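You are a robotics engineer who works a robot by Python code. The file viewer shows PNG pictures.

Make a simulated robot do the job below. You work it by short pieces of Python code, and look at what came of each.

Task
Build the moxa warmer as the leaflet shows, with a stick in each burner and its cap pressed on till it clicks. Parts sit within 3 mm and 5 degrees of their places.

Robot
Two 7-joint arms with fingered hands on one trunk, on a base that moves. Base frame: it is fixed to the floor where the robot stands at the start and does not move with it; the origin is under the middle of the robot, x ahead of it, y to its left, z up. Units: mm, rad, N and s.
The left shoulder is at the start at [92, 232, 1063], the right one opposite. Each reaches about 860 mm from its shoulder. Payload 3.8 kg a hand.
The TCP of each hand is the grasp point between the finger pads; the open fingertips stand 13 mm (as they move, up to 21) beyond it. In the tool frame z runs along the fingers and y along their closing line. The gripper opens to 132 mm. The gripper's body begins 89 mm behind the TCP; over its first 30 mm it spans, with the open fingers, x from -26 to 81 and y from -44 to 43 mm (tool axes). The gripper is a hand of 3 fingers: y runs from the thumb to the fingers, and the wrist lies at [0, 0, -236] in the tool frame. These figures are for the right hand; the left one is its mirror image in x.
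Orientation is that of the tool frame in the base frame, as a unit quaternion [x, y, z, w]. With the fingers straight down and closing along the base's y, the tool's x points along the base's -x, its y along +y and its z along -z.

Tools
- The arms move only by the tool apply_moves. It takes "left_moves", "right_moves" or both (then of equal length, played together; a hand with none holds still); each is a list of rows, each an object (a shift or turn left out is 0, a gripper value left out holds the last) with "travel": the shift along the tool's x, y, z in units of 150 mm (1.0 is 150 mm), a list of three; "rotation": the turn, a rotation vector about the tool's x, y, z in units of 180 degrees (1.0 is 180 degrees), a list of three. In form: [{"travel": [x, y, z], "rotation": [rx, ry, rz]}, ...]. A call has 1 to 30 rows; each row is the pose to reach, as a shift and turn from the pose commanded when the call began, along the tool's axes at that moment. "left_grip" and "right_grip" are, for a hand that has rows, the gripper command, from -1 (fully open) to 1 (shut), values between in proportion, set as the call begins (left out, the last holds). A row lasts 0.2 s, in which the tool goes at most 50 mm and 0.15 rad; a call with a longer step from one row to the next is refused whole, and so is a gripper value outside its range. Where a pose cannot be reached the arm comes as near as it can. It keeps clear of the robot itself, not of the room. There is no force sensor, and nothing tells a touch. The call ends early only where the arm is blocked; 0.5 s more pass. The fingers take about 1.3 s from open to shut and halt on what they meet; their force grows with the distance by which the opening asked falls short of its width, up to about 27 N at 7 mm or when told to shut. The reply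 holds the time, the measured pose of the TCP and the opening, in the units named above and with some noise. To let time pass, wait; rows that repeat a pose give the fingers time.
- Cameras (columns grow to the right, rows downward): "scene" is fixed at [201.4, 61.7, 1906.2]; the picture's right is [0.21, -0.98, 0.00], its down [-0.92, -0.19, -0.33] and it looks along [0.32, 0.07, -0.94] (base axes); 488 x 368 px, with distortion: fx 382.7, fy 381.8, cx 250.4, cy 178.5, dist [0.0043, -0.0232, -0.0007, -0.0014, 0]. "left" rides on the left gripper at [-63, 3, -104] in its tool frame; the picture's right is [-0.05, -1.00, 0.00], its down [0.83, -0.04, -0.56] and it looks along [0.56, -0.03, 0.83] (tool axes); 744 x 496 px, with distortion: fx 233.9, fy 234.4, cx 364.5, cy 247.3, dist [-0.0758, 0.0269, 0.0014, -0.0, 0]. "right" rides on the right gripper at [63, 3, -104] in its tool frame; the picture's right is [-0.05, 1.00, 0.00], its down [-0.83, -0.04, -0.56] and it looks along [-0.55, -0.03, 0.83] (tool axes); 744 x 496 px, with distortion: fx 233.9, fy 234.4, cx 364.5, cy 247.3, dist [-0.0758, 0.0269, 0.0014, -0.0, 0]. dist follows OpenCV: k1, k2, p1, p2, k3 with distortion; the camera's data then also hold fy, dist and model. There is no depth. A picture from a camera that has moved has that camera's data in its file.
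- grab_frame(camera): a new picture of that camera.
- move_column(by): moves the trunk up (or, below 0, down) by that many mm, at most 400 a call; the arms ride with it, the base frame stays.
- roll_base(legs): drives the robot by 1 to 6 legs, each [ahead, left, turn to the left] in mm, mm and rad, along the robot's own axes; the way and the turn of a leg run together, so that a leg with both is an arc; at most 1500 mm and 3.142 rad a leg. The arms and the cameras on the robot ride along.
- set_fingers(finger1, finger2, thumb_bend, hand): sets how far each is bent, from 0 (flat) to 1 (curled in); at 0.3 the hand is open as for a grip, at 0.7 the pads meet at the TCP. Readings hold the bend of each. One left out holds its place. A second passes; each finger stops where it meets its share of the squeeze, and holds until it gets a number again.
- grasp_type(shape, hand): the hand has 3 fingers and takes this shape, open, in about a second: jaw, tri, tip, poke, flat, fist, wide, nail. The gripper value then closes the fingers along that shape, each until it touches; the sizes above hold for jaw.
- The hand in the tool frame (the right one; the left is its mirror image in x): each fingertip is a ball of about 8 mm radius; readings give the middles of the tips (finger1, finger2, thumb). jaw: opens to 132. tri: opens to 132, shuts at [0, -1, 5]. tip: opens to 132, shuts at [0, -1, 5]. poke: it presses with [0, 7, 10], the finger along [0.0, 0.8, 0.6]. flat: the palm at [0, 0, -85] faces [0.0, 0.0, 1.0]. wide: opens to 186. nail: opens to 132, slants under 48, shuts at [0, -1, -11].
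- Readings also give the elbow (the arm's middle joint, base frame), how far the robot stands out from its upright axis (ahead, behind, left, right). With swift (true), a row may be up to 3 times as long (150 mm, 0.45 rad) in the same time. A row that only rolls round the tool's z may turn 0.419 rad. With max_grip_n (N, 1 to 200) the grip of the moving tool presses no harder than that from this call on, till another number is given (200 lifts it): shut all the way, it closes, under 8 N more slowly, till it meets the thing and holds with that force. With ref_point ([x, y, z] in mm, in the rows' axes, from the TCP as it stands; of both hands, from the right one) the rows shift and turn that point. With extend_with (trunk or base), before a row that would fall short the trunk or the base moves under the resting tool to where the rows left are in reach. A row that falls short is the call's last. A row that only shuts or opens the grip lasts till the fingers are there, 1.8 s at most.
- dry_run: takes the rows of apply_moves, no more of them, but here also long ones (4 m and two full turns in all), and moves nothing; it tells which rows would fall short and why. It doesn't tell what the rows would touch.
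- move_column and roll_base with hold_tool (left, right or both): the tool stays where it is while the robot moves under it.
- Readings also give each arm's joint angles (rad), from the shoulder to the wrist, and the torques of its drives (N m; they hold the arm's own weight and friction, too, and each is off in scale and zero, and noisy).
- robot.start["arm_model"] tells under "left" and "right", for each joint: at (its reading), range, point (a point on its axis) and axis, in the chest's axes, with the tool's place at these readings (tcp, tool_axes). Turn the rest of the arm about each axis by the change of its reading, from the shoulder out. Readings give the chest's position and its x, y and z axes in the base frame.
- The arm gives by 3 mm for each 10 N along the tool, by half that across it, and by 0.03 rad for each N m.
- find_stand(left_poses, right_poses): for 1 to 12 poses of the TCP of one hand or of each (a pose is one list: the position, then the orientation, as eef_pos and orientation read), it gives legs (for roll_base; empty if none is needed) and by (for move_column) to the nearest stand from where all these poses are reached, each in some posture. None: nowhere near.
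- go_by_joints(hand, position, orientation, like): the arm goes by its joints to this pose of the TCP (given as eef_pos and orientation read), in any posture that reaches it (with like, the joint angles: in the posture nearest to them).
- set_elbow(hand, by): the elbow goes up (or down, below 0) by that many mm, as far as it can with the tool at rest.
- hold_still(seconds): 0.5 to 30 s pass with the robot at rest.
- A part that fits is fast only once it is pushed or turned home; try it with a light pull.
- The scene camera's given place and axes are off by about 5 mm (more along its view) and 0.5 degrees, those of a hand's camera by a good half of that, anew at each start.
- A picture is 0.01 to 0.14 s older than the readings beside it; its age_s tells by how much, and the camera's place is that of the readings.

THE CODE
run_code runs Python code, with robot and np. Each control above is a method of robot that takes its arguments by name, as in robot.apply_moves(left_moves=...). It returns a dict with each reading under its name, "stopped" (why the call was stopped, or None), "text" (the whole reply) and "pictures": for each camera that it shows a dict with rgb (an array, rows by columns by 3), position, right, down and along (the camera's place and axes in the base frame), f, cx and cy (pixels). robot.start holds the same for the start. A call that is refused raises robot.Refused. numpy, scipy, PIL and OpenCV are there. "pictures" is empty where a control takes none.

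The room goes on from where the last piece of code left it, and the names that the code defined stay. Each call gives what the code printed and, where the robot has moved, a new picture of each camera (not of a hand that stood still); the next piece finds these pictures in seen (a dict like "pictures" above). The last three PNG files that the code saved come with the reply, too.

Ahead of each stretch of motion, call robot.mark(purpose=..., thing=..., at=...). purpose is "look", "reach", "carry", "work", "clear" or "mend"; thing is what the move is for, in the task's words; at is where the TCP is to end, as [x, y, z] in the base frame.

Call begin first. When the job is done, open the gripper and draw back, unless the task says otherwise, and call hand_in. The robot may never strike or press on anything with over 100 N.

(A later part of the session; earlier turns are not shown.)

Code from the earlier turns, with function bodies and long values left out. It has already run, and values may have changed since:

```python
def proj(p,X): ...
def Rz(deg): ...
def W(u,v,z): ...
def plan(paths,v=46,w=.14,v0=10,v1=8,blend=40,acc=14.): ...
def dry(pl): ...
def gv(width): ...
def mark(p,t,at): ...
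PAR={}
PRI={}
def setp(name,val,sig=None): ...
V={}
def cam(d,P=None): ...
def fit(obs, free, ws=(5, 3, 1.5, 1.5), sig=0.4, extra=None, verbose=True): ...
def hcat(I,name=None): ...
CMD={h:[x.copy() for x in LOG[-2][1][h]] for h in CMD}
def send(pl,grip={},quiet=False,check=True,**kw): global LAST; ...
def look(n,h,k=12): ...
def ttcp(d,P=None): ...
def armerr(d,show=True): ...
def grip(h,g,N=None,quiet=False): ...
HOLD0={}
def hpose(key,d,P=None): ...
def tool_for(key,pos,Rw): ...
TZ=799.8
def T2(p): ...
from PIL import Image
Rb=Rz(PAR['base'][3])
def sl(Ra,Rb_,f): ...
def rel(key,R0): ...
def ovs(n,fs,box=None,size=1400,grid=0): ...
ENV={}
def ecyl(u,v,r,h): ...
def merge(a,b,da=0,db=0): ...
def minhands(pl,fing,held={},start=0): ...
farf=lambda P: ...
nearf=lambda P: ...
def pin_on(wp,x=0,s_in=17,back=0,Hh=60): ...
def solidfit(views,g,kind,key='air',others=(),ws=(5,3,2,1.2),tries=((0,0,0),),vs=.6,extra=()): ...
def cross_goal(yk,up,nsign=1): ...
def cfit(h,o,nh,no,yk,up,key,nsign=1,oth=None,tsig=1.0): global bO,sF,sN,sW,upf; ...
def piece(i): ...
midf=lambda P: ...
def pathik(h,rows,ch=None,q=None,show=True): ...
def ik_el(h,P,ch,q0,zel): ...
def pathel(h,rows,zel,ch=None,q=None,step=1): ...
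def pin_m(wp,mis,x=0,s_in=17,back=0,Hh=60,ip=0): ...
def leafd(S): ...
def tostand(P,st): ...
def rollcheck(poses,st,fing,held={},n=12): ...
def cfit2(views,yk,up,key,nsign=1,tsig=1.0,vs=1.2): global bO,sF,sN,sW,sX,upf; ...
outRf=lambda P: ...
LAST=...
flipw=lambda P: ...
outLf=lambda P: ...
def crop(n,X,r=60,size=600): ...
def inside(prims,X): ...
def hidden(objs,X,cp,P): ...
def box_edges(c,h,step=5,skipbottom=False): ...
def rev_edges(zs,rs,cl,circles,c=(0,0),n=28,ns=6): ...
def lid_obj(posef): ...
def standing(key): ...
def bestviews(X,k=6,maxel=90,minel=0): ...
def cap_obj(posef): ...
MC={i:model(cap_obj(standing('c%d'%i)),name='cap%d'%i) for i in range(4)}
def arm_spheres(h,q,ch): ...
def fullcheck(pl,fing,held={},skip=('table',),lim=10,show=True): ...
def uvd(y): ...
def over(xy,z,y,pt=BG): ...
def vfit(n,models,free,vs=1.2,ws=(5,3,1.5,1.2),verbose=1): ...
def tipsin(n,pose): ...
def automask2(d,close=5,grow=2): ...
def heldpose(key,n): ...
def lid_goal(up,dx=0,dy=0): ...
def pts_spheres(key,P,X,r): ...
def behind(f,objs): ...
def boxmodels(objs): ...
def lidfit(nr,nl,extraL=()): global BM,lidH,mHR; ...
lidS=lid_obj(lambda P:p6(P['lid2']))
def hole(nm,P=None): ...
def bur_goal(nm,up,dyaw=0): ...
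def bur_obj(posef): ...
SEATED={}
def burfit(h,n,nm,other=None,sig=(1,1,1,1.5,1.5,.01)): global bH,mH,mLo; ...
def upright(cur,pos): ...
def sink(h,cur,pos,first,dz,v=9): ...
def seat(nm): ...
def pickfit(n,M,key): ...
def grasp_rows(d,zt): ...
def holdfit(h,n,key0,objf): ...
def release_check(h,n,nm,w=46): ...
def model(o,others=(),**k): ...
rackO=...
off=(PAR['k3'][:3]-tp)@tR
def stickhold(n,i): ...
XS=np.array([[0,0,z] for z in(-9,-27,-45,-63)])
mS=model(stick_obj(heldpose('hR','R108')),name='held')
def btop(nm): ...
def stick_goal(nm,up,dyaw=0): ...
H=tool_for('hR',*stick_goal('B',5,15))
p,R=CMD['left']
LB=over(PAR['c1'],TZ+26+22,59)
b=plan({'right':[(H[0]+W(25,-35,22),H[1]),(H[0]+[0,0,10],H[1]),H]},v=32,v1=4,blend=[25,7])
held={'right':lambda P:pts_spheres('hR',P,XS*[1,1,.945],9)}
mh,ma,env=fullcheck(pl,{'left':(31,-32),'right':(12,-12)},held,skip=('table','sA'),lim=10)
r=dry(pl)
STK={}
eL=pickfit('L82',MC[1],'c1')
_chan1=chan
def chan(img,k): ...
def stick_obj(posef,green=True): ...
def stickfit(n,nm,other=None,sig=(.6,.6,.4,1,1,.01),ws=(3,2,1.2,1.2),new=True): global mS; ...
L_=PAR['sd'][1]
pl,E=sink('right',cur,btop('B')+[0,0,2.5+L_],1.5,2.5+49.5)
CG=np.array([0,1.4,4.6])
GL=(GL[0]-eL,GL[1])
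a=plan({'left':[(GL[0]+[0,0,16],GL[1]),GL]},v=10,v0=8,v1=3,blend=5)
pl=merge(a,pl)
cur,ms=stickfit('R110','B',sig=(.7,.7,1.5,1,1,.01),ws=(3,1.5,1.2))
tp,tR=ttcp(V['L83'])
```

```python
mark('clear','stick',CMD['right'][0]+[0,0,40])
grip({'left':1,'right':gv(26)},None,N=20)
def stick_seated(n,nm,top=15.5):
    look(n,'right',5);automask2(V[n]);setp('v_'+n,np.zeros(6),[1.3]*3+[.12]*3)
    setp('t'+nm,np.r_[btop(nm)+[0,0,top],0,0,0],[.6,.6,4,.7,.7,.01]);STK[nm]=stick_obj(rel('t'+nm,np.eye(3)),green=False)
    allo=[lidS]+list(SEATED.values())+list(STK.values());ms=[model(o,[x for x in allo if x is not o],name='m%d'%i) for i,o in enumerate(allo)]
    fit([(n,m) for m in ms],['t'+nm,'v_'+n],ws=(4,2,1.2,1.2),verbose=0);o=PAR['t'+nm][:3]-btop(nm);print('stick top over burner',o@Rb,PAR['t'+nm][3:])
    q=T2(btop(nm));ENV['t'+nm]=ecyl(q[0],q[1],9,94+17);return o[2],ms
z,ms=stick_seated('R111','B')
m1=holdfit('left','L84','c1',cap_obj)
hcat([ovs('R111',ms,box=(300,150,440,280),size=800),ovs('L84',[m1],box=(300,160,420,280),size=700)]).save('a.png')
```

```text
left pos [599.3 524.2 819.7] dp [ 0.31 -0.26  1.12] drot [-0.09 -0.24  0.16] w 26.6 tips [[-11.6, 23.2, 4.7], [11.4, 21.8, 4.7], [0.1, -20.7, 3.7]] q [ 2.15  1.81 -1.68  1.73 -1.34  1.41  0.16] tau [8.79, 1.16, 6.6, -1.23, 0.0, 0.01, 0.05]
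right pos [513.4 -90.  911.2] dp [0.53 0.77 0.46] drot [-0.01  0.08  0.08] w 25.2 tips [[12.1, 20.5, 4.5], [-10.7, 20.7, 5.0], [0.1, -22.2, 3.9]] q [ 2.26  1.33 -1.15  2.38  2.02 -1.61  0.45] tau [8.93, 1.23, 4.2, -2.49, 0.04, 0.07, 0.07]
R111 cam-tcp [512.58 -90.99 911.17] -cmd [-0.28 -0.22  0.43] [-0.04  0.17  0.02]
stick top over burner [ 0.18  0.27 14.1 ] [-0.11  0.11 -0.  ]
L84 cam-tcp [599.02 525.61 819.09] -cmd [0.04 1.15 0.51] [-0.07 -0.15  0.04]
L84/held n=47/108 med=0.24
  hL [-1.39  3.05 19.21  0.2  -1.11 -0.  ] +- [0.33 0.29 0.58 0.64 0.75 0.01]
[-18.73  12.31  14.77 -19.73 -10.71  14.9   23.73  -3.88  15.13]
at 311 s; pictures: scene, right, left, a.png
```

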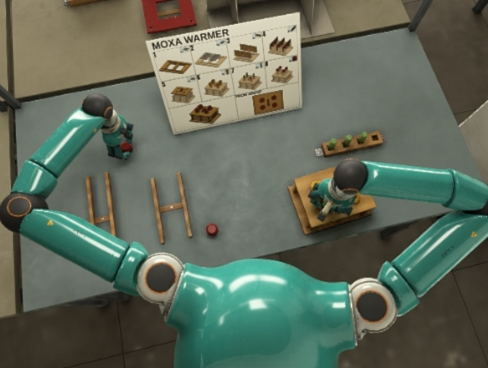

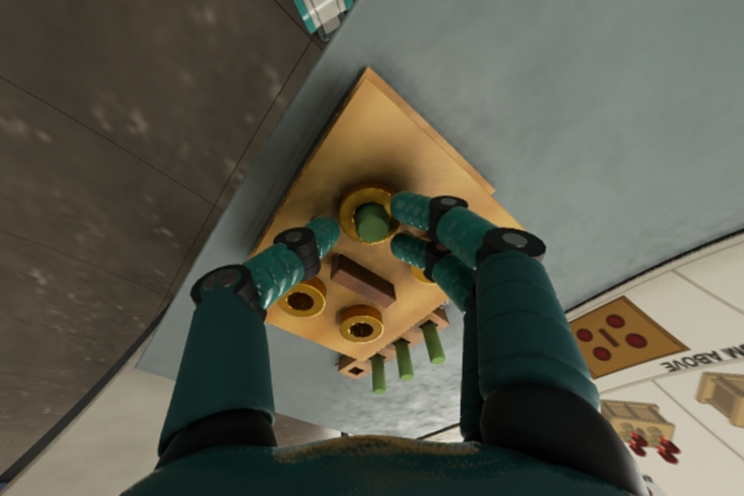

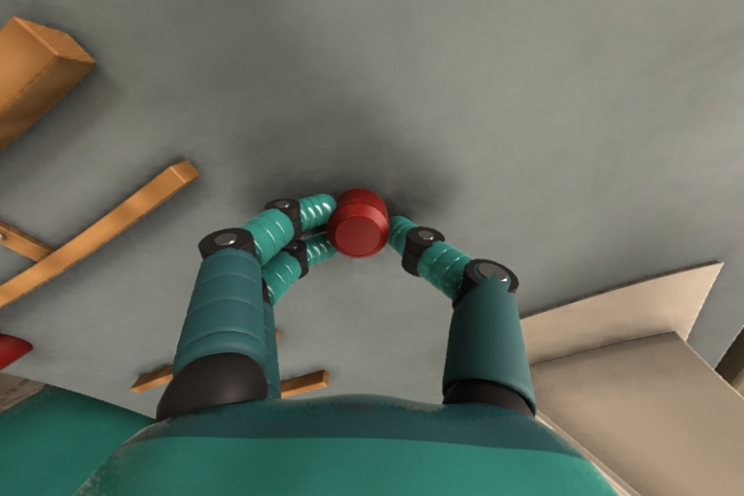

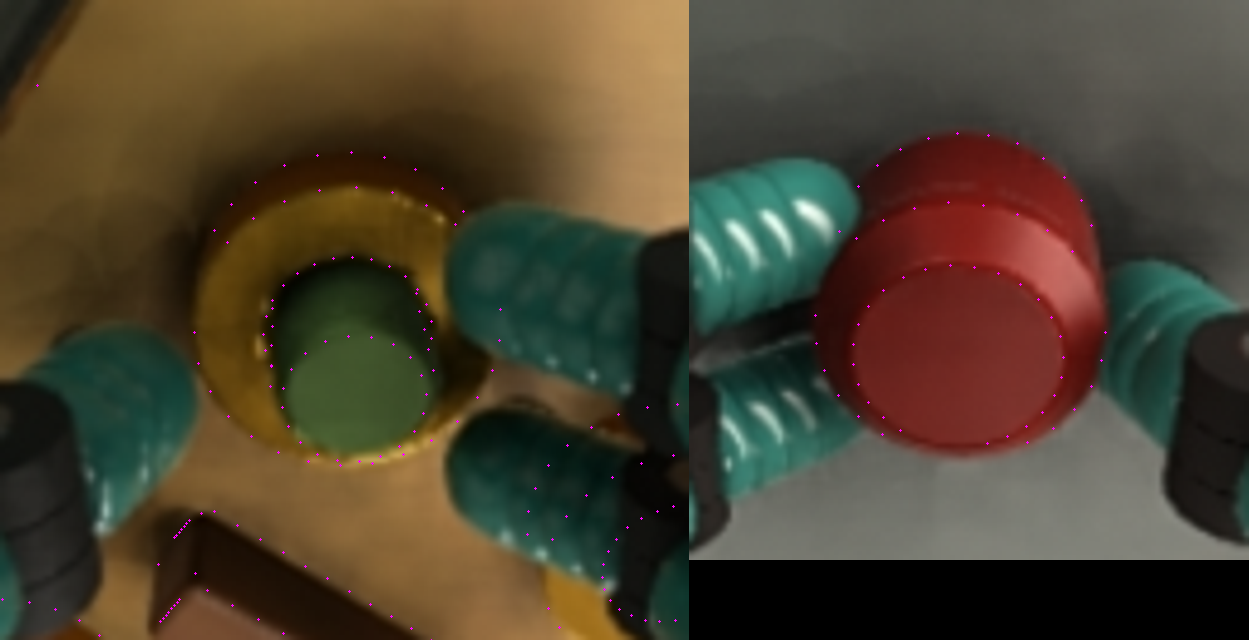

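```python
ENV.pop('cap1');SG=np.array([0,2.8,4.6]);YS=-45
XC=np.array([[0,0,13.]]);capS=lambda key:(lambda P:pts_spheres(key,P,XC,19));stS=lambda P:pts_spheres('hR',P,XS*[1,1,.945],9)
def to_stick(i,left=None):
    pr,Rr=CMD['right'];G=over(PAR['k%d'%i],PAR['k%d'%i][2]-6.2,YS,pt=SG);G=(G[0]-[0,0,.4],G[1])
    pl=plan({'right':[(pr+[0,0,42],Rr),(G[0]+[0,0,62],G[1]),(G[0]+[0,0,18],G[1]),G]},v=36,v0=8,v1=3,blend=[22,35,8],acc=11)
    if left:pl=merge(left,pl)
    mh,ma,env=fullcheck(pl,{'left':(22,-21),'right':(21,-22)},{'left':capS('hL')},skip=('table','st%d'%i),lim=6);r=dry(pl);assert 'every row' in r['text'] and mh>30 and ma>30
    assert all(v[0]>2.5 or v[1]==0 for v in env.values())
    mark('reach','stick',G[0]);send(pl,quiet=True)
def grip_stick(i,n,n2):
    global off
    look(n,'right',4);automask2(V[n]);setp('v_'+n,np.zeros(6),[1.5]*3+[.1]*3);rem=[j for j in range(4) if 'st%d'%j in ENV]
    fit([(n,model(stick_obj(rel('k%d'%j,np.eye(3)),green=False),[rackO])) for j in rem],['v_'+n],ws=(4,2,1.2),verbose=0);armerr(V[n]);tp,tR=ttcp(V[n]);off=(PAR['k%d'%i][:3]-tp)@tR;print('stick top in tool',off)
    assert np.linalg.norm(off[:2]-SG[:2])<1.8
    grip('right',1,N=10,quiet=True);T=np.array(LAST['right_fingertips']);print(T.ravel());assert 21<T[:2,1].mean()-T[2,1]<28
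    ENV.pop('st%d'%i);HOLD0['hR']=tR.T;setp('hR',np.r_[-.3,3.1,off[2],0,0,0],[1.,1.,.5,2,2,.01])
p,R=CMD['left'];LW=(W(565,-110,TZ+135),uvd(59))
to_stick(0,plan({'left':[(p+[0,0,70],R),LW]},v=36,blend=50))
grip_stick(0,'R112','R113')
```

```text
14 rows; hands 174.2 13 arms 190.8 13 margins {'left': 0.38, 'right': 0.15} elbow z {'left': 1098, 'right': 1118} {}
14 rows: every row is in reach
left fingertips at the last pose, as now bent (base frame): [[537.0, 153.0, 930.0], [536.0, 129.0, 930.0], [578.0, 137.0, 931.0]]
right fingertips at the last pose, as now bent (base frame): [[716.0, -68.0, 864.0], [739.0, -76.0, 864.0], [713.0, -112.0, 865.0]]
R112 cam-tcp [720.1  -90.45 868.43] -cmd [-0.02  0.86 -0.81] [ 0.06 -0.03  0.12]
R112 true [719.9  -90.76 868.15] err [-0.22  0.56 -1.09] [ 0.07 -0.03  0.09]
stick top in tool [-0.4   2.35 -3.09]
[ 13.   10.5   5.  -11.7  15.1   3.9  -0.4 -12.3   4.1]
at 316 s; pictures: scene, right, left
```

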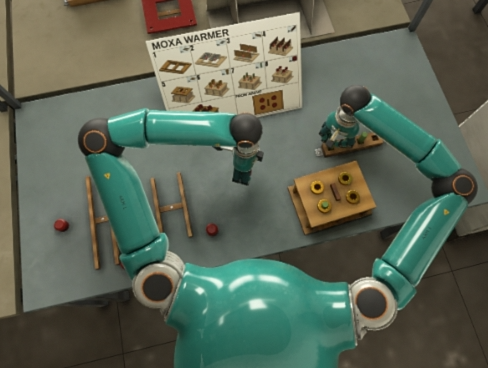

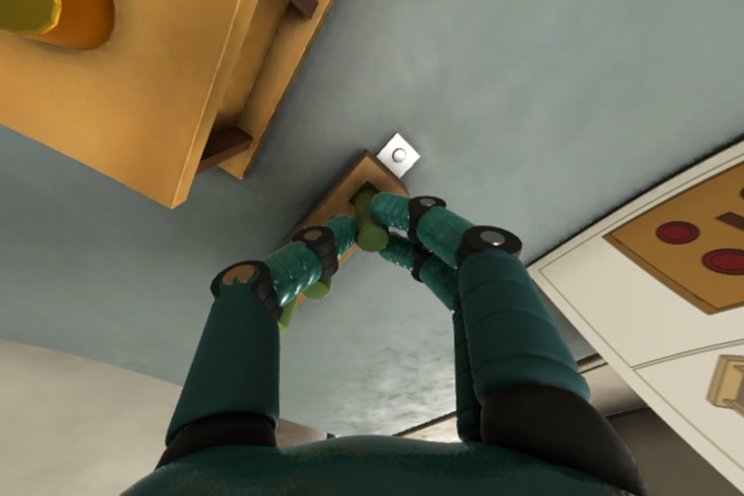

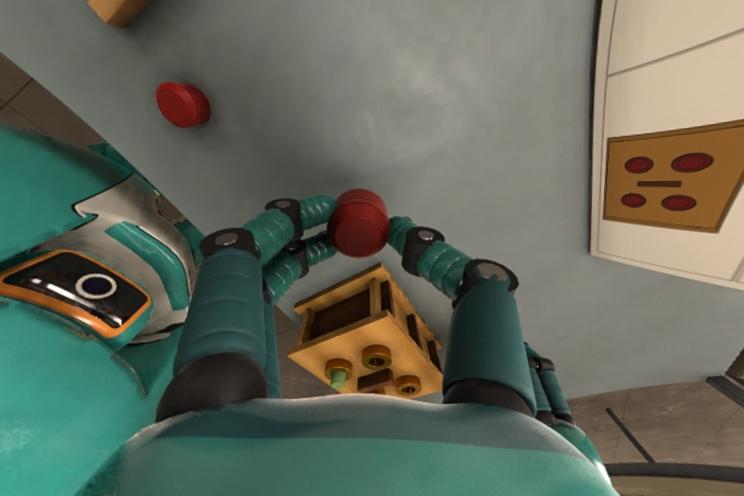

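```python
def stickfit(n,nm,other=None,sig=(.6,.6,.4,1,1,.01),ws=(3,2,1.2,1.2),new=True,green=False):
    global mS
    if new:look(n,'right',10)
    automask2(V[n]);setp('v_'+n,np.zeros(6),[1.3]*3+[.12]*3);vs=[n]
    sH=stick_obj(heldpose('hR',n),green);allo=[sH,lidS]+list(SEATED.values())+list(STK.values());ms=[model(o,[x for x in allo if x is not o],name='m%d'%i) for i,o in enumerate(allo)];mS=ms[0]
    if other:
        if new:look(other,'left',8)
        automask2(V[other]);setp('v_'+other,np.zeros(6),[1.3]*3+[.12]*3);vs.append(other)
    fit([(k,m) for k in vs for m in ms[1:]],['v_'+k for k in vs],ws=(3,1.5),verbose=0)
    setp('hR',PAR['hR'],sig);fit([(k,m) for k in vs for m in ms],['hR']+['v_'+k for k in vs],ws=ws,verbose=0)
    p,R=hpose('hR',V[n]);a=R[:,2];f=p-a*PAR['sd'][1];bt=btop(nm);print('hR',PAR['hR'],'foot-bore',(f-bt)@Rb,'top',(p-bt)@Rb,'tilt',np.degrees(a@Rb)[:2]);armerr(V[n]);print('tips z',tipsin(n,(bt,Rb))[:,2]);return (p,R),ms
def carry_stick(nm):
    pr,Rr=CMD['right'];H=tool_for('hR',*stick_goal(nm,12));top=H[0][2]+16
    pl=plan({'right':[(np.r_[pr[:2],top],Rr),(np.r_[H[0][:2],top+3],H[1]),H]},v=30,v0=6,v1=4,blend=[50,14],acc=10)
    mh,ma,env=fullcheck(pl,{'left':(22,-21),'right':(12,-12)},{'left':capS('hL'),'right':stS},skip=('table','block'),lim=8);r=dry(pl);assert 'every row' in r['text'] and mh>30 and ma>30 and all(v[0]>4 for v in env.values())
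    for P in pl['right']:
        if P[0][2]-pr[2]<30:assert np.linalg.norm((P[0]-pr)[:2])<.3
    mark('carry','stick',H[0]);send(pl,quiet=True)
carry_stick('A')
cur,ms=stickfit('R113','A',other='L85',sig=(1.5,1,.4,2,2,.01))
hcat([ovs('R113',ms,box=(320,140,420,260),size=800),ovs('L85',ms,box=(320,320,440,410),size=800)]).save('a.png')
```

```text
12 rows; hands 102.9 10 arms 107.4 11 margins {'left': 9.0, 'right': 0.33} elbow z {'left': 2000, 'right': 1098} {}
12 rows: every row is in reach
right fingertips at the last pose, as now bent (base frame): [[554.0, -48.0, 967.0], [578.0, -54.0, 967.0], [558.0, -74.0, 968.0]]
R113 cam-tcp [560.59 -62.16 972.29] -cmd [-0.97  0.55  1.03] [ 0.09  0.1  -0.06]
L85 cam-tcp [558.13 140.44 935.32] -cmd [-0.42  1.36  0.52] [-0.    0.14  0.07]
hR [-1.46  3.52 -3.27 -0.42  0.06  0.  ] foot-bore [ 0.47 -0.01 13.48] top [ 0.77  0.21 81.95] tilt [0.25 0.19]
R113 true [560.88 -62.14 972.56] err [-0.68  0.57  1.3 ] [ 0.13  0.07 -0.17]
tips z [73.03 73.09 74.54]
at 319 s; pictures: scene, right, a.png
```

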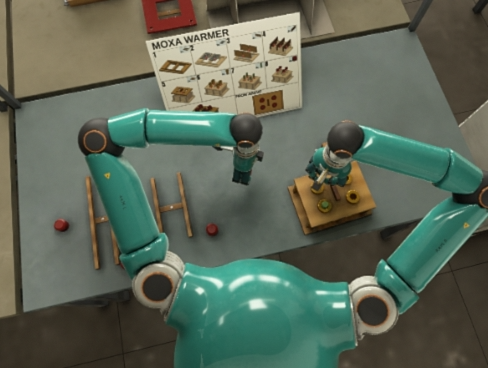

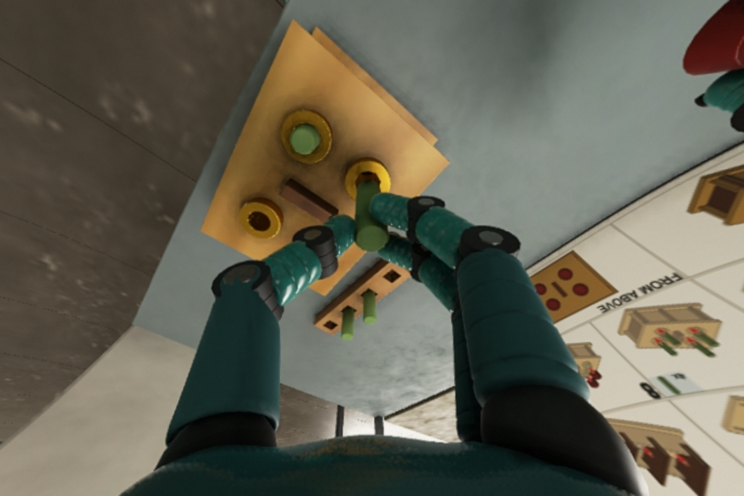

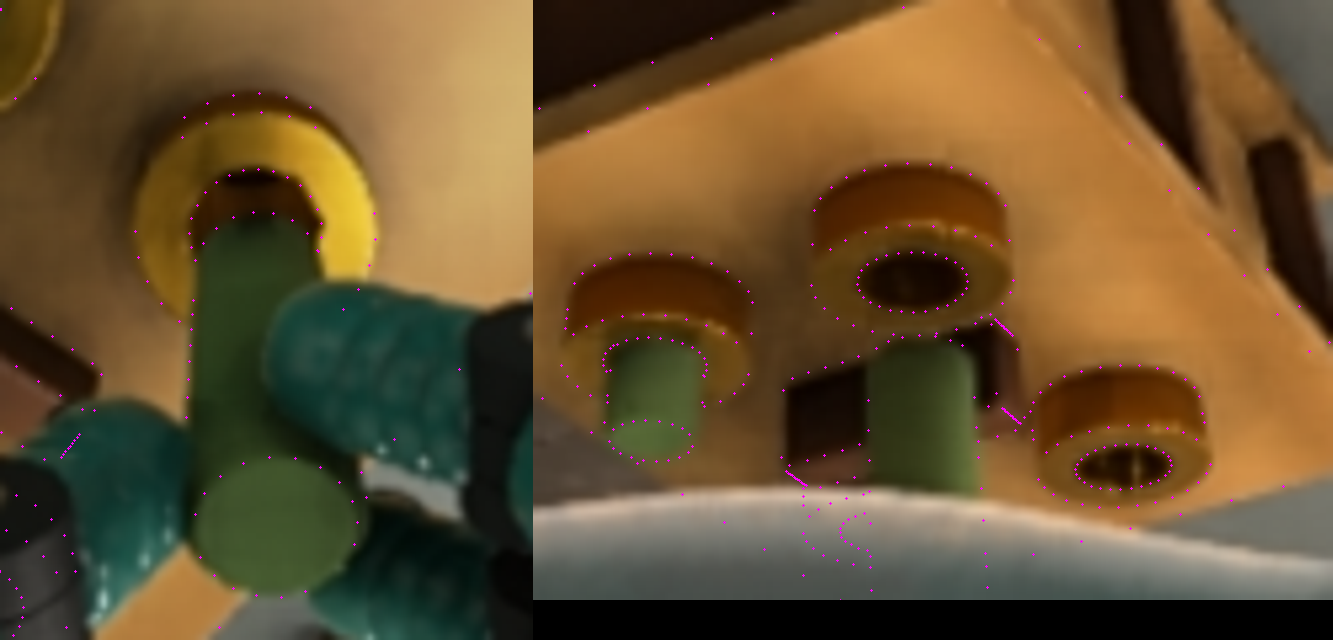

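```python
def both(n,nm,other):
    h1=PAR['hR'].copy();stickfit(n,nm,other=other,sig=(1,1,.3,1.5,1.5,.01),new=False,green=True,ws=(2,1.5,1.2));h2=PAR['hR'].copy();PAR['hR']=(h1+h2)/2
    cur=hpose('hR',V[n]);f=cur[0]-cur[1][:,2]*PAR['sd'][1];print('mean foot',(f-btop(nm))@Rb,'spread',np.radians(np.abs(h1-h2)[3:5])*68);return cur,np.linalg.norm(np.radians((h1-h2)[3:5]))*68
def put_stick(nm,cur,n,n2):
    tipz=np.array(LAST['right_fingertips'])[:,2].max()-PAR['hR'][2]
    depth=min(53,L_-tipz-11.3);pl,E=sink('right',cur,btop(nm)+[0,0,4+L_],4,4+depth)
    mark('carry','stick',E[0]);send(pl,quiet=True)
    c,ms=stickfit(n,nm,sig=(.7,.7,1.5,1,1,.01),ws=(3,1.5,1.2));assert c[0][2]-btop(nm)[2]<24
    mark('clear','stick',CMD['right'][0]+[0,0,40]);grip('right',gv(26),quiet=True)
    z,ms=stick_seated(n2,nm,14.3);assert z<16.5;return ms
cur,sp=both('R113','A','L85');assert sp<2.2
ms=put_stick('A',cur,'R114','R115')
to_stick(1);grip_stick(1,'R116',None)
carry_stick('D')
cur,ms=stickfit('R117','D',other='L86',sig=(1.5,1,.4,2,2,.01));cur,sp=both('R117','D','L86')
hcat([ovs('R117',ms,box=(320,140,420,260),size=800),ovs('L86',ms,box=(320,320,440,410),size=800)]).save('a.png')
```

```text
hR [-1.53  3.66 -3.34 -0.42 -0.67  0.  ] foot-bore [ 1.37 -0.39 13.6 ] top [ 0.9   0.26 82.07] tilt [-0.39  0.54]
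R113 true [560.86 -62.14 972.6 ] err [-0.7   0.57  1.33] [ 0.13  0.06 -0.17]
tips z [73.07 73.14 74.57]
mean foot [ 0.91 -0.19 13.56] spread [0.   0.87]
shift [-0.62 -0.59 -9.57]
R114 cam-tcp [560.3  -63.77 909.56] -cmd [-0.64 -0.47  0.03] [ 0.15 -0.15 -0.09]
hR [-1.54  3.68 -3.33 -0.84  0.   -0.  ] foot-bore [  0.15  -0.37 -49.98] top [ 0.47 -0.06 18.49] tilt [0.27 0.27]
R114 true [560.62 -62.61 909.01] err [-0.31  0.69 -0.52] [ 0.19 -0.14 -0.14]
tips z [ 9.58  9.59 10.93]
R115 cam-tcp [560.44 -63.73 909.97] -cmd [-0.5  -0.43  0.44] [ 0.18 -0.18 -0.11]
stick top over burner [-0.26 -0.39 14.06] [0.08 0.18 0.  ]
11 rows; hands 104.3 0 arms 105.2 0 margins {'left': 9.0, 'right': 0.35} elbow z {'left': 2000, 'right': 1119} {'r:tA': (4.9, 0)}
11 rows: every row is in reach
right fingertips at the last pose, as now bent (base frame): [[736.0, -111.0, 864.0], [759.0, -119.0, 865.0], [733.0, -156.0, 865.0]]
R116 cam-tcp [ 742.51 -135.12  869.61] -cmd [ 2.15 -0.35  0.07] [0.09 0.07 0.09]
R116 true [ 740.41 -134.9   869.37] err [ 0.05 -0.13 -0.18] [0.11 0.09 0.05]
stick top in tool [ 0.1   2.91 -2.17]
[ 12.2  11.4   5.  -12.6  11.8   5.1   0.  -11.8   3. ]
13 rows; hands 199.2 9 arms 204.8 8 margins {'left': 9.0, 'right': 0.27} elbow z {'left': 2000, 'right': 1101} {}
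13 rows: every row is in reach
right fingertips at the last pose, as now bent (base frame): [[546.0, -148.0, 967.0], [569.0, -156.0, 967.0], [549.0, -175.0, 969.0]]
R117 cam-tcp [ 551.52 -162.09  971.25] -cmd [-1.89  1.17 -0.93] [ 0.03  0.13 -0.  ]
L86 cam-tcp [558.24 140.63 935.53] -cmd [-0.31  1.55  0.73] [-0.01  0.14  0.08]
hR [-0.72  3.98 -2.19 -1.98  1.18  0.  ] foot-bore [-1.66 -0.24 11.78] top [ 0.76  1.03 80.2 ] tilt [2.03 1.07]
R117 true [ 552.87 -162.66  971.88] err [-0.54  0.6  -0.29] [ 0.06  0.07 -0.11]
tips z [73.06 72.88 74.98]
hR [-0.86  4.49 -2.17 -2.17  0.91  0.  ] foot-bore [-1.02 -0.38 11.78] top [ 1.23  1.26 80.2 ] tilt [1.88 1.37]
R117 true [ 552.86 -162.67  971.9 ] err [-0.55  0.59 -0.28] [ 0.06  0.06 -0.11]
tips z [73.08 72.9  75.  ]
mean foot [-1.34 -0.31 11.79] spread [0.23 0.32]
at 329 s; pictures: scene, right, a.png
```

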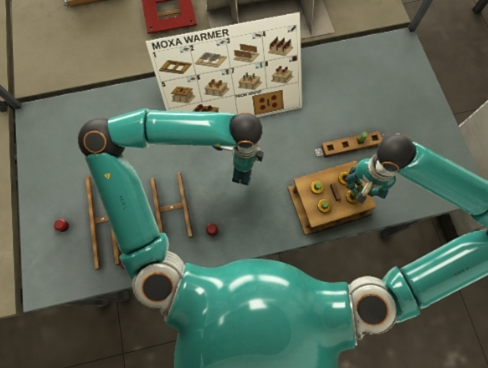

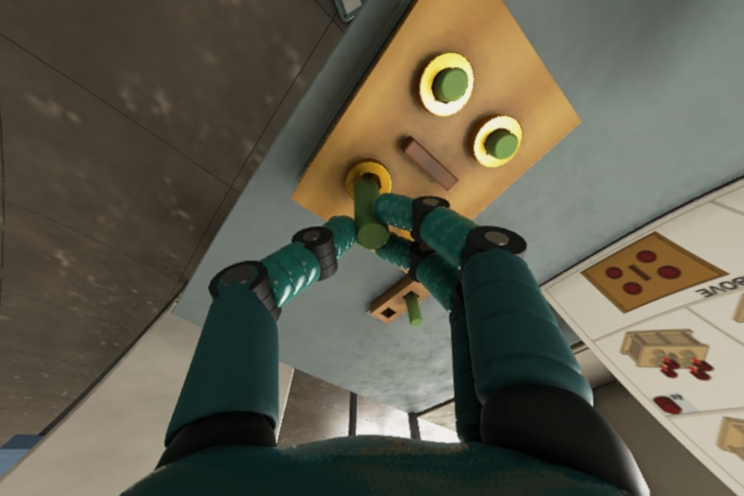

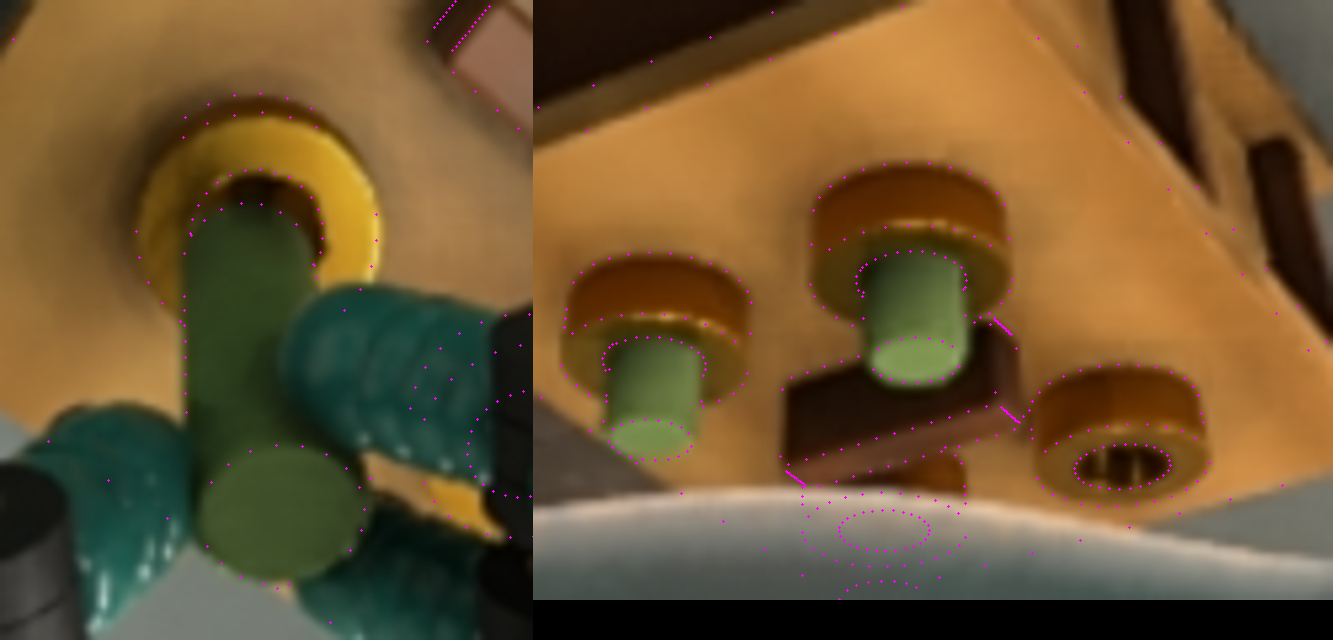

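```python
import inspect
cur,ms=stickfit('R117b','D',other='L86b',sig=(1,1,.4,1.5,1.5,.01))
cur,sp=both('R117b','D','L86b')
def boxof(n,X,m):
    u=proj(cam(V[n],PAR),np.array(X).reshape(-1,3));c=u.mean(0);return (int(c[0]-m),int(c[1]-m),int(c[0]+m),int(c[1]+m))
a=ovs('R117b',ms,box=boxof('R117b',btop('D')+[0,0,25],55),size=800);b=ovs('L86b',ms,box=boxof('L86b',btop('D')+[0,0,25],50),size=800)
print(type(a));hcat([a,b]).save('/tmp/a.png') if not isinstance(hcat([a,b]),np.ndarray) else None
```

```text
R117b cam-tcp [ 551.52 -162.09  971.25] -cmd [-1.89  1.17 -0.93] [ 0.03  0.13 -0.  ]
L86b cam-tcp [558.24 140.63 935.53] -cmd [-0.31  1.55  0.73] [-0.01  0.14  0.08]
hR [-0.77  4.05 -2.18 -2.12  1.28 -0.  ] foot-bore [-1.76 -0.32 11.78] top [ 0.84  1.05 80.19] tilt [2.18 1.14]
R117b true [ 552.86 -162.66  971.88] err [-0.55  0.6  -0.29] [ 0.06  0.07 -0.12]
tips z [73.07 72.88 74.98]
hR [-0.88  4.49 -2.16 -2.2   0.93  0.  ] foot-bore [-1.05 -0.4  11.78] top [ 1.24  1.24 80.19] tilt [1.91 1.38]
R117b true [ 552.86 -162.68  971.91] err [-0.55  0.58 -0.27] [ 0.06  0.07 -0.12]
tips z [73.09 72.9  75.  ]
mean foot [-1.41 -0.36 11.79] spread [0.09 0.41]
<class 'PIL.Image.Image'>
at 329 s; pictures: a.png
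```

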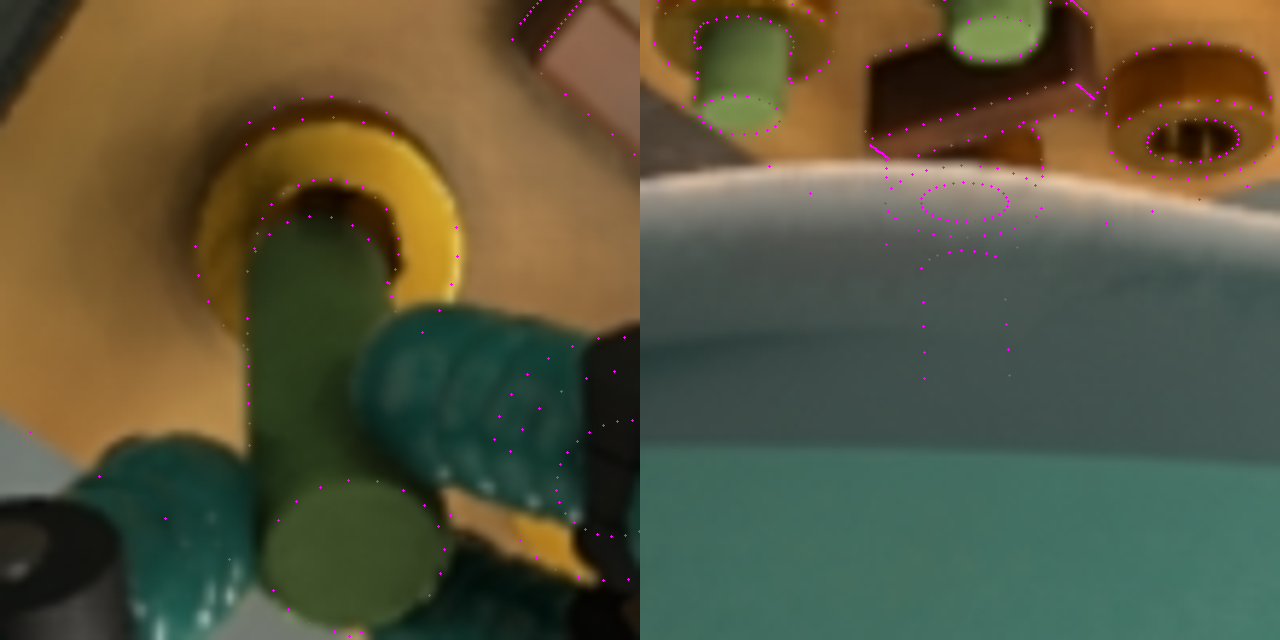

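```python
print(PAR['sD'],PRI['sD'],hole('D'),btop('D'))
sv=dict(PAR)
n='R117b';sH=stick_obj(heldpose('hR',n),False);allo=[sH,lidS]+list(SEATED.values())+list(STK.values());ms=[model(o,[x for x in allo if x is not o],name='m%d'%i) for i,o in enumerate(allo)]
setp('sD',PAR['sD'],[.8,.8,.2,.5,.5,.01]);fit([(n,m) for m in ms],['sD','v_'+n],ws=(2,1.5,1.2));print((PAR['sD']-sv['sD'])[:3]@Rb, btop('D'))
a=ovs('R117b',ms,box=boxof('R117b',btop('D')+[0,0,25],55),size=900);a.save('/tmp/a.png')
```

```text
[ 554.63 -160.32  837.46   -0.39   -0.22    0.  ] (array([ 554.94, -160.66,  837.6 ,    0.  ,    0.  ,    0.  ]), array([0.5 , 0.5 , 2.  , 0.5 , 0.5 , 0.01])) [ 554.94 -160.66  881.75] [ 554.76 -160.45  893.88]
R117b/m0 n=34/68 med=0.38; R117b/m1 n=76/288 med=0.39; R117b/m2 n=42/136 med=0.30; R117b/m3 n=11/136 med=0.68; R117b/m4 n=36/136 med=0.18; R117b/m5 n=52/136 med=0.27; R117b/m6 n=24/68 med=0.66; R117b/m7 n=21/68 med=0.22
  sD [ 555.19 -160.15  837.48   -0.45    0.07   -0.  ] +- [0.44 0.43 0.2  0.43 0.42 0.01]
[ 0.57 -0.12  0.02] [ 555.09 -160.35  893.88]
at 329 s; pictures: a.png
```

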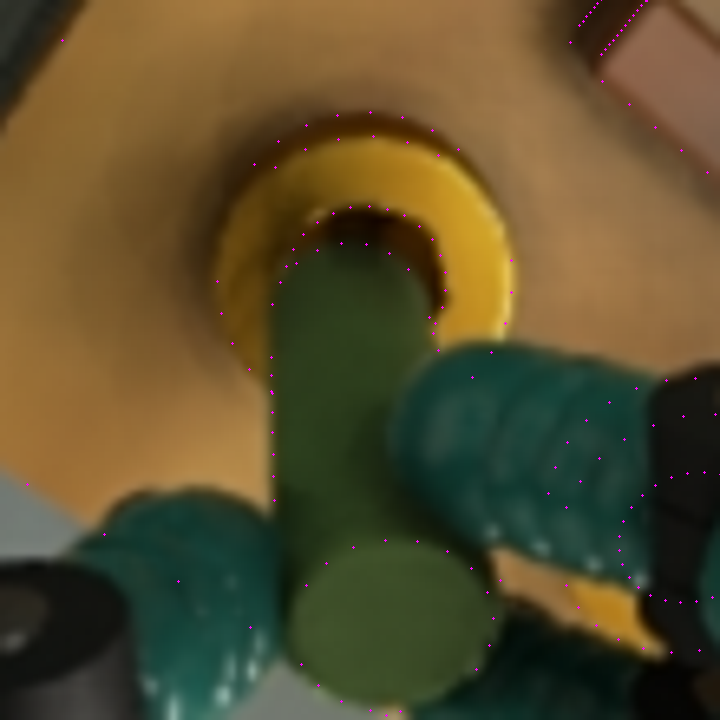

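```python
cur=hpose('hR',V['R117b'])
ms=put_stick('D',cur,'R118','R119')
hcat([ovs('R119',ms,size=900)]).save('/tmp/a.png')
```

```text
shift [-0.13 -1.32 -8.  ]
R118 cam-tcp [ 553.64 -164.34  909.98] -cmd [ 0.35  0.24 -0.3 ] [0.08 0.15 0.02]
hR [-0.79  4.11 -2.08 -2.08  1.17 -0.  ] foot-bore [ -0.28  -0.18 -49.95] top [-0.23 -0.43 18.52] tilt [ 0.04 -0.21]
R118 true [ 552.99 -164.34  910.14] err [-0.29  0.24 -0.14] [0.13 0.14 0.04]
tips z [11.75 11.71 12.74]
R119 cam-tcp [ 553.68 -164.46  910.21] -cmd [ 0.4   0.12 -0.07] [0.07 0.12 0.01]
stick top over burner [ 0.12  0.4  14.29] [ 0.14 -0.04 -0.  ]
at 332 s; pictures: scene, right, a.png
```

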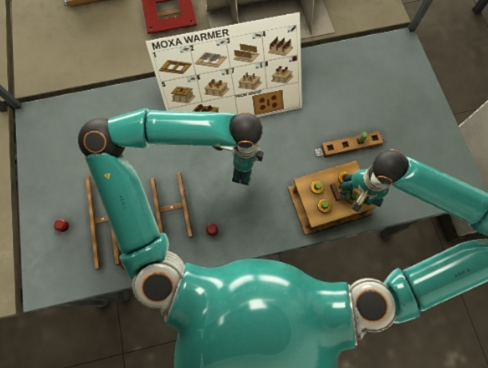

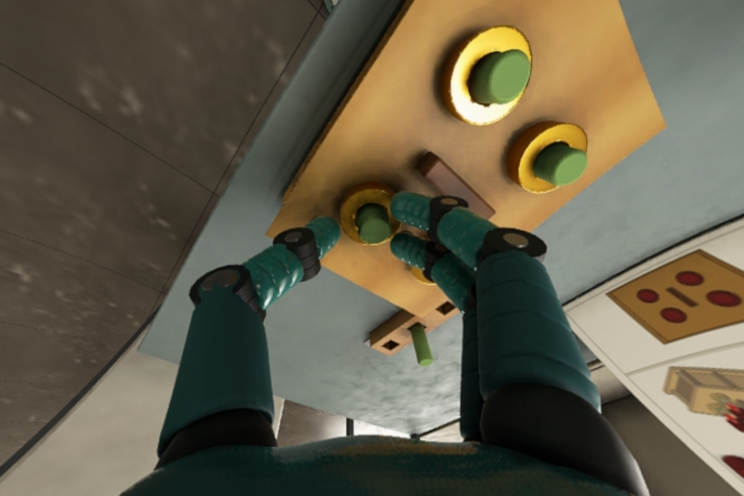

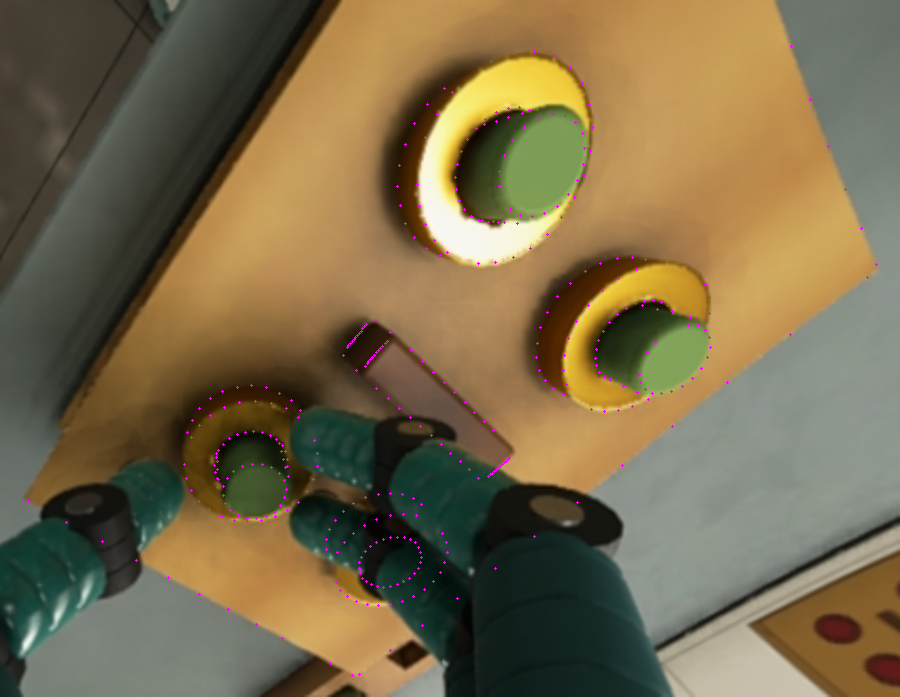

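```python
to_stick(2)
grip_stick(2,'R120',None)
```

```text
11 rows; hands 205.6 1 arms 215.2 0 margins {'left': 9.0, 'right': 0.21} elbow z {'left': 2000, 'right': 1116} {'r:tD': (6.0, 0)}
11 rows: every row is in reach
right fingertips at the last pose, as now bent (base frame): [[756.0, -155.0, 865.0], [779.0, -163.0, 865.0], [753.0, -200.0, 866.0]]
R120 cam-tcp [ 760.44 -178.22  869.11] -cmd [ 0.23  0.52 -0.46] [0.01 0.21 0.05]
R120 true [ 759.79 -179.21  868.87] err [-0.43 -0.47 -0.7 ] [-0.    0.21  0.04]
stick top in tool [-0.23  3.38 -2.7 ]
[ 11.8  11.4   3.4 -12.1  10.9   5.1  -0.1 -13.6   3.8]
at 337 s; pictures: scene, right
```

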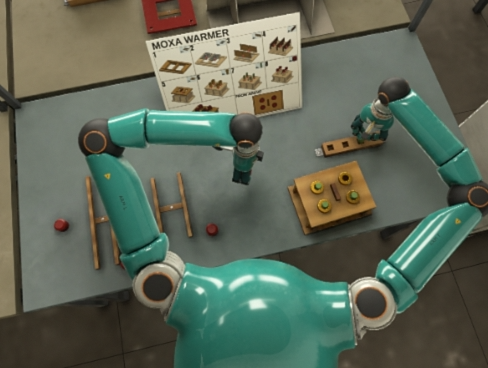

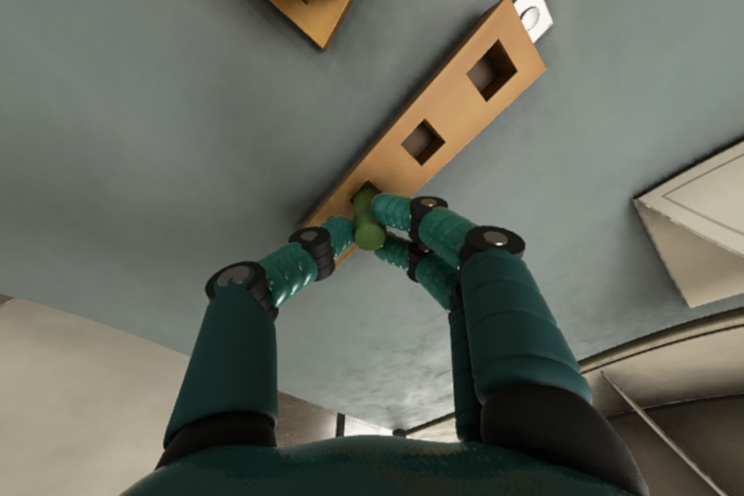

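```python
carry_stick('C')
cur,ms=stickfit('R121','C',other='L87',sig=(1.5,1,.4,2,2,.01))
cur,sp=both('R121','C','L87')
a=ovs('R121',ms,box=boxof('R121',btop('C')+[0,0,25],55),size=800);b=ovs('L87',ms,box=boxof('L87',btop('C')+[0,0,15],45),size=800);hcat([a,b]).save('/tmp/a.png')
```

```text
12 rows; hands 181.2 11 arms 183.2 11 margins {'left': 9.0, 'right': 0.28} elbow z {'left': 2000, 'right': 1098} {}
12 rows: every row is in reach
right fingertips at the last pose, as now bent (base frame): [[595.0, -122.0, 968.0], [618.0, -130.0, 967.0], [598.0, -148.0, 969.0]]
R121 cam-tcp [ 602.06 -135.49  972.93] -cmd [-0.61  0.53  1.27] [ 0.02 -0.12  0.03]
L87 cam-tcp [558.34 140.63 935.53] -cmd [-0.22  1.54  0.73] [-0.01  0.15  0.08]
hR [-1.    2.85 -2.84 -1.13  1.05  0.  ] foot-bore [-2.   -1.06 12.89] top [-0.38 -0.49 81.34] tilt [1.36 0.48]
R121 true [ 602.01 -136.16  972.39] err [-0.66 -0.14  0.73] [ 0.05 -0.1  -0.07]
tips z [75.13 73.18 74.7 ]
hR [-1.11  2.89 -2.82 -1.08  0.37  0.  ] foot-bore [-1.16 -1.48 12.85] top [-0.28 -0.57 81.31] tilt [0.74 0.76]
R121 true [ 602.02 -136.16  972.37] err [-0.66 -0.15  0.72] [ 0.05 -0.1  -0.06]
tips z [75.12 73.17 74.69]
mean foot [-1.58 -1.27 12.86] spread [0.06 0.81]
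at 339 s; pictures: scene, right, a.png
```

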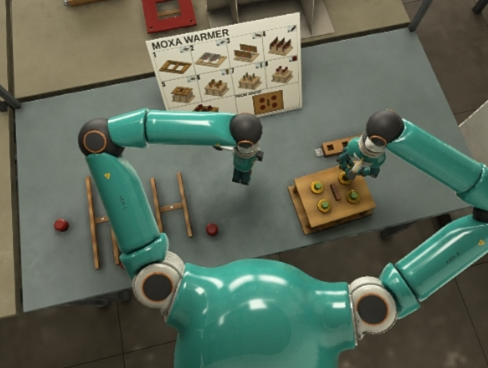

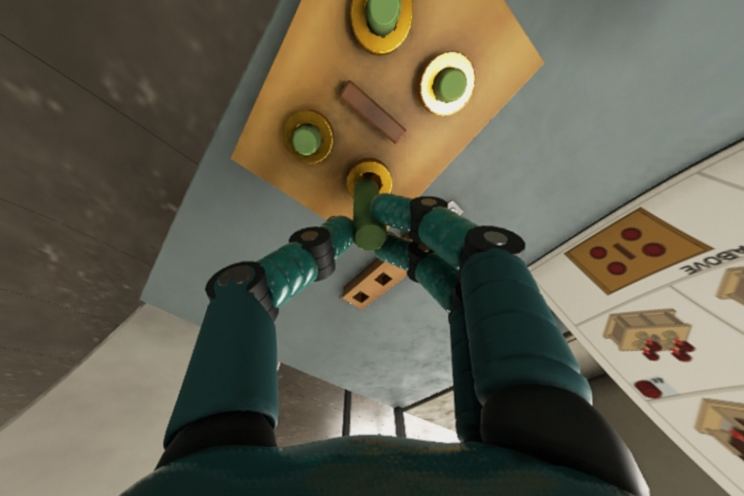

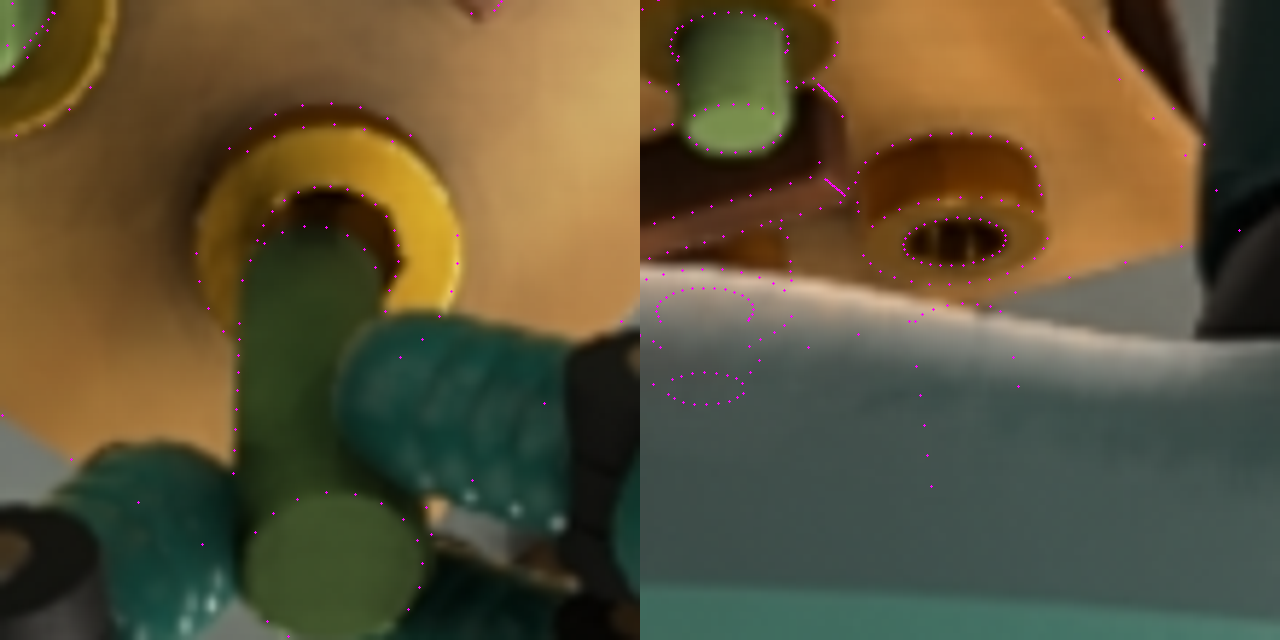

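```python
ms=put_stick('C',cur,'R122','R123')
hcat([ovs('R123',ms,size=900)]).save('/tmp/a.png')
```

```text
shift [ 0.06  0.69 -8.9 ]
R122 cam-tcp [ 601.85 -134.81  908.83] -cmd [-0.88  0.51 -0.88] [0.16 0.01 0.04]
hR [-1.03  2.91 -2.85 -1.25  0.85  0.  ] foot-bore [ -0.13   0.64 -50.  ] top [ 0.26  0.49 18.47] tilt [ 0.32 -0.13]
R122 true [ 602.06 -134.98  909.44] err [-0.67  0.35 -0.27] [ 0.16  0.11 -0.02]
tips z [12.43 10.48 11.47]
R123 cam-tcp [ 601.9  -134.91  909.16] -cmd [-0.83  0.41 -0.55] [ 0.17 -0.02  0.03]
stick top over burner [ 0.37  0.24 14.93] [0.05 0.13 0.  ]
at 343 s; pictures: scene, right, a.png
```

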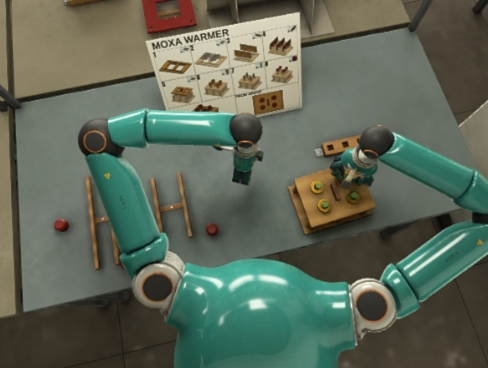

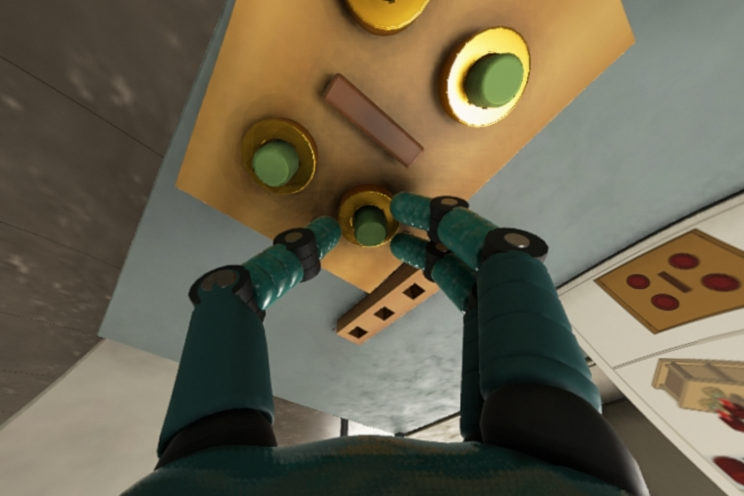

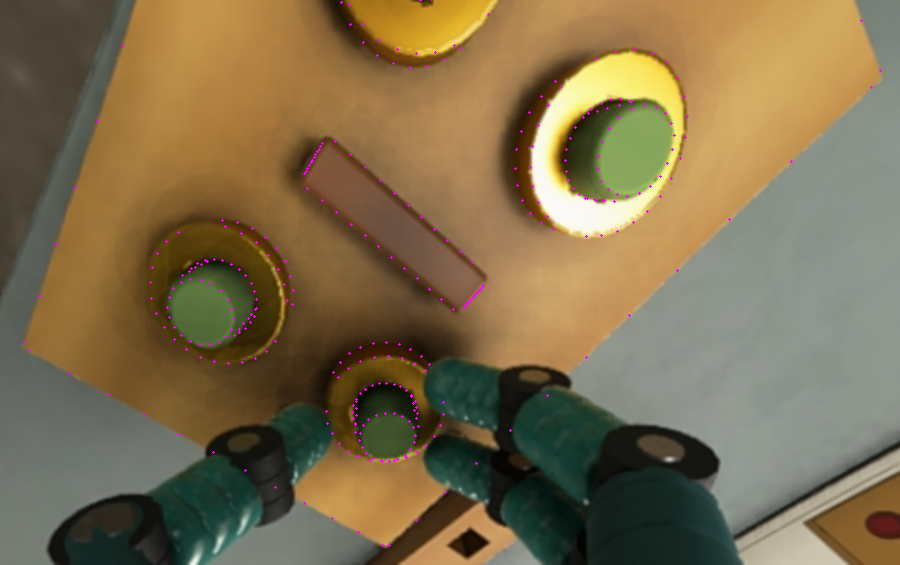

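```python
import os
print([f for f in os.listdir('/tmp') if f.endswith('.png')])
look('L88','left',10);automask2(V['L88']);setp('v_L88',np.zeros(6),[1.3]*3+[.12]*3)
from PIL import Image
Image.fromarray(np.clip(V['L88']['rgb'],0,255).astype(np.uint8)).resize((1488,992),Image.LANCZOS).save('/tmp/a.png')
print(V['L88'].keys())
```

```text
['a.png']
L88 cam-tcp [558.25 140.63 935.63] -cmd [-0.31  1.55  0.83] [-0.01  0.14  0.08]
dict_keys(['position', 'right', 'down', 'along', 'f', 'cx', 'cy', 'fy', 'dist', 'model', 'age_s', 'rgb', 'tcp', 'cmd', 'tips', 'h', 'q', 'name', 'Rg', 'mask'])
at 343 s; pictures: a.png
```

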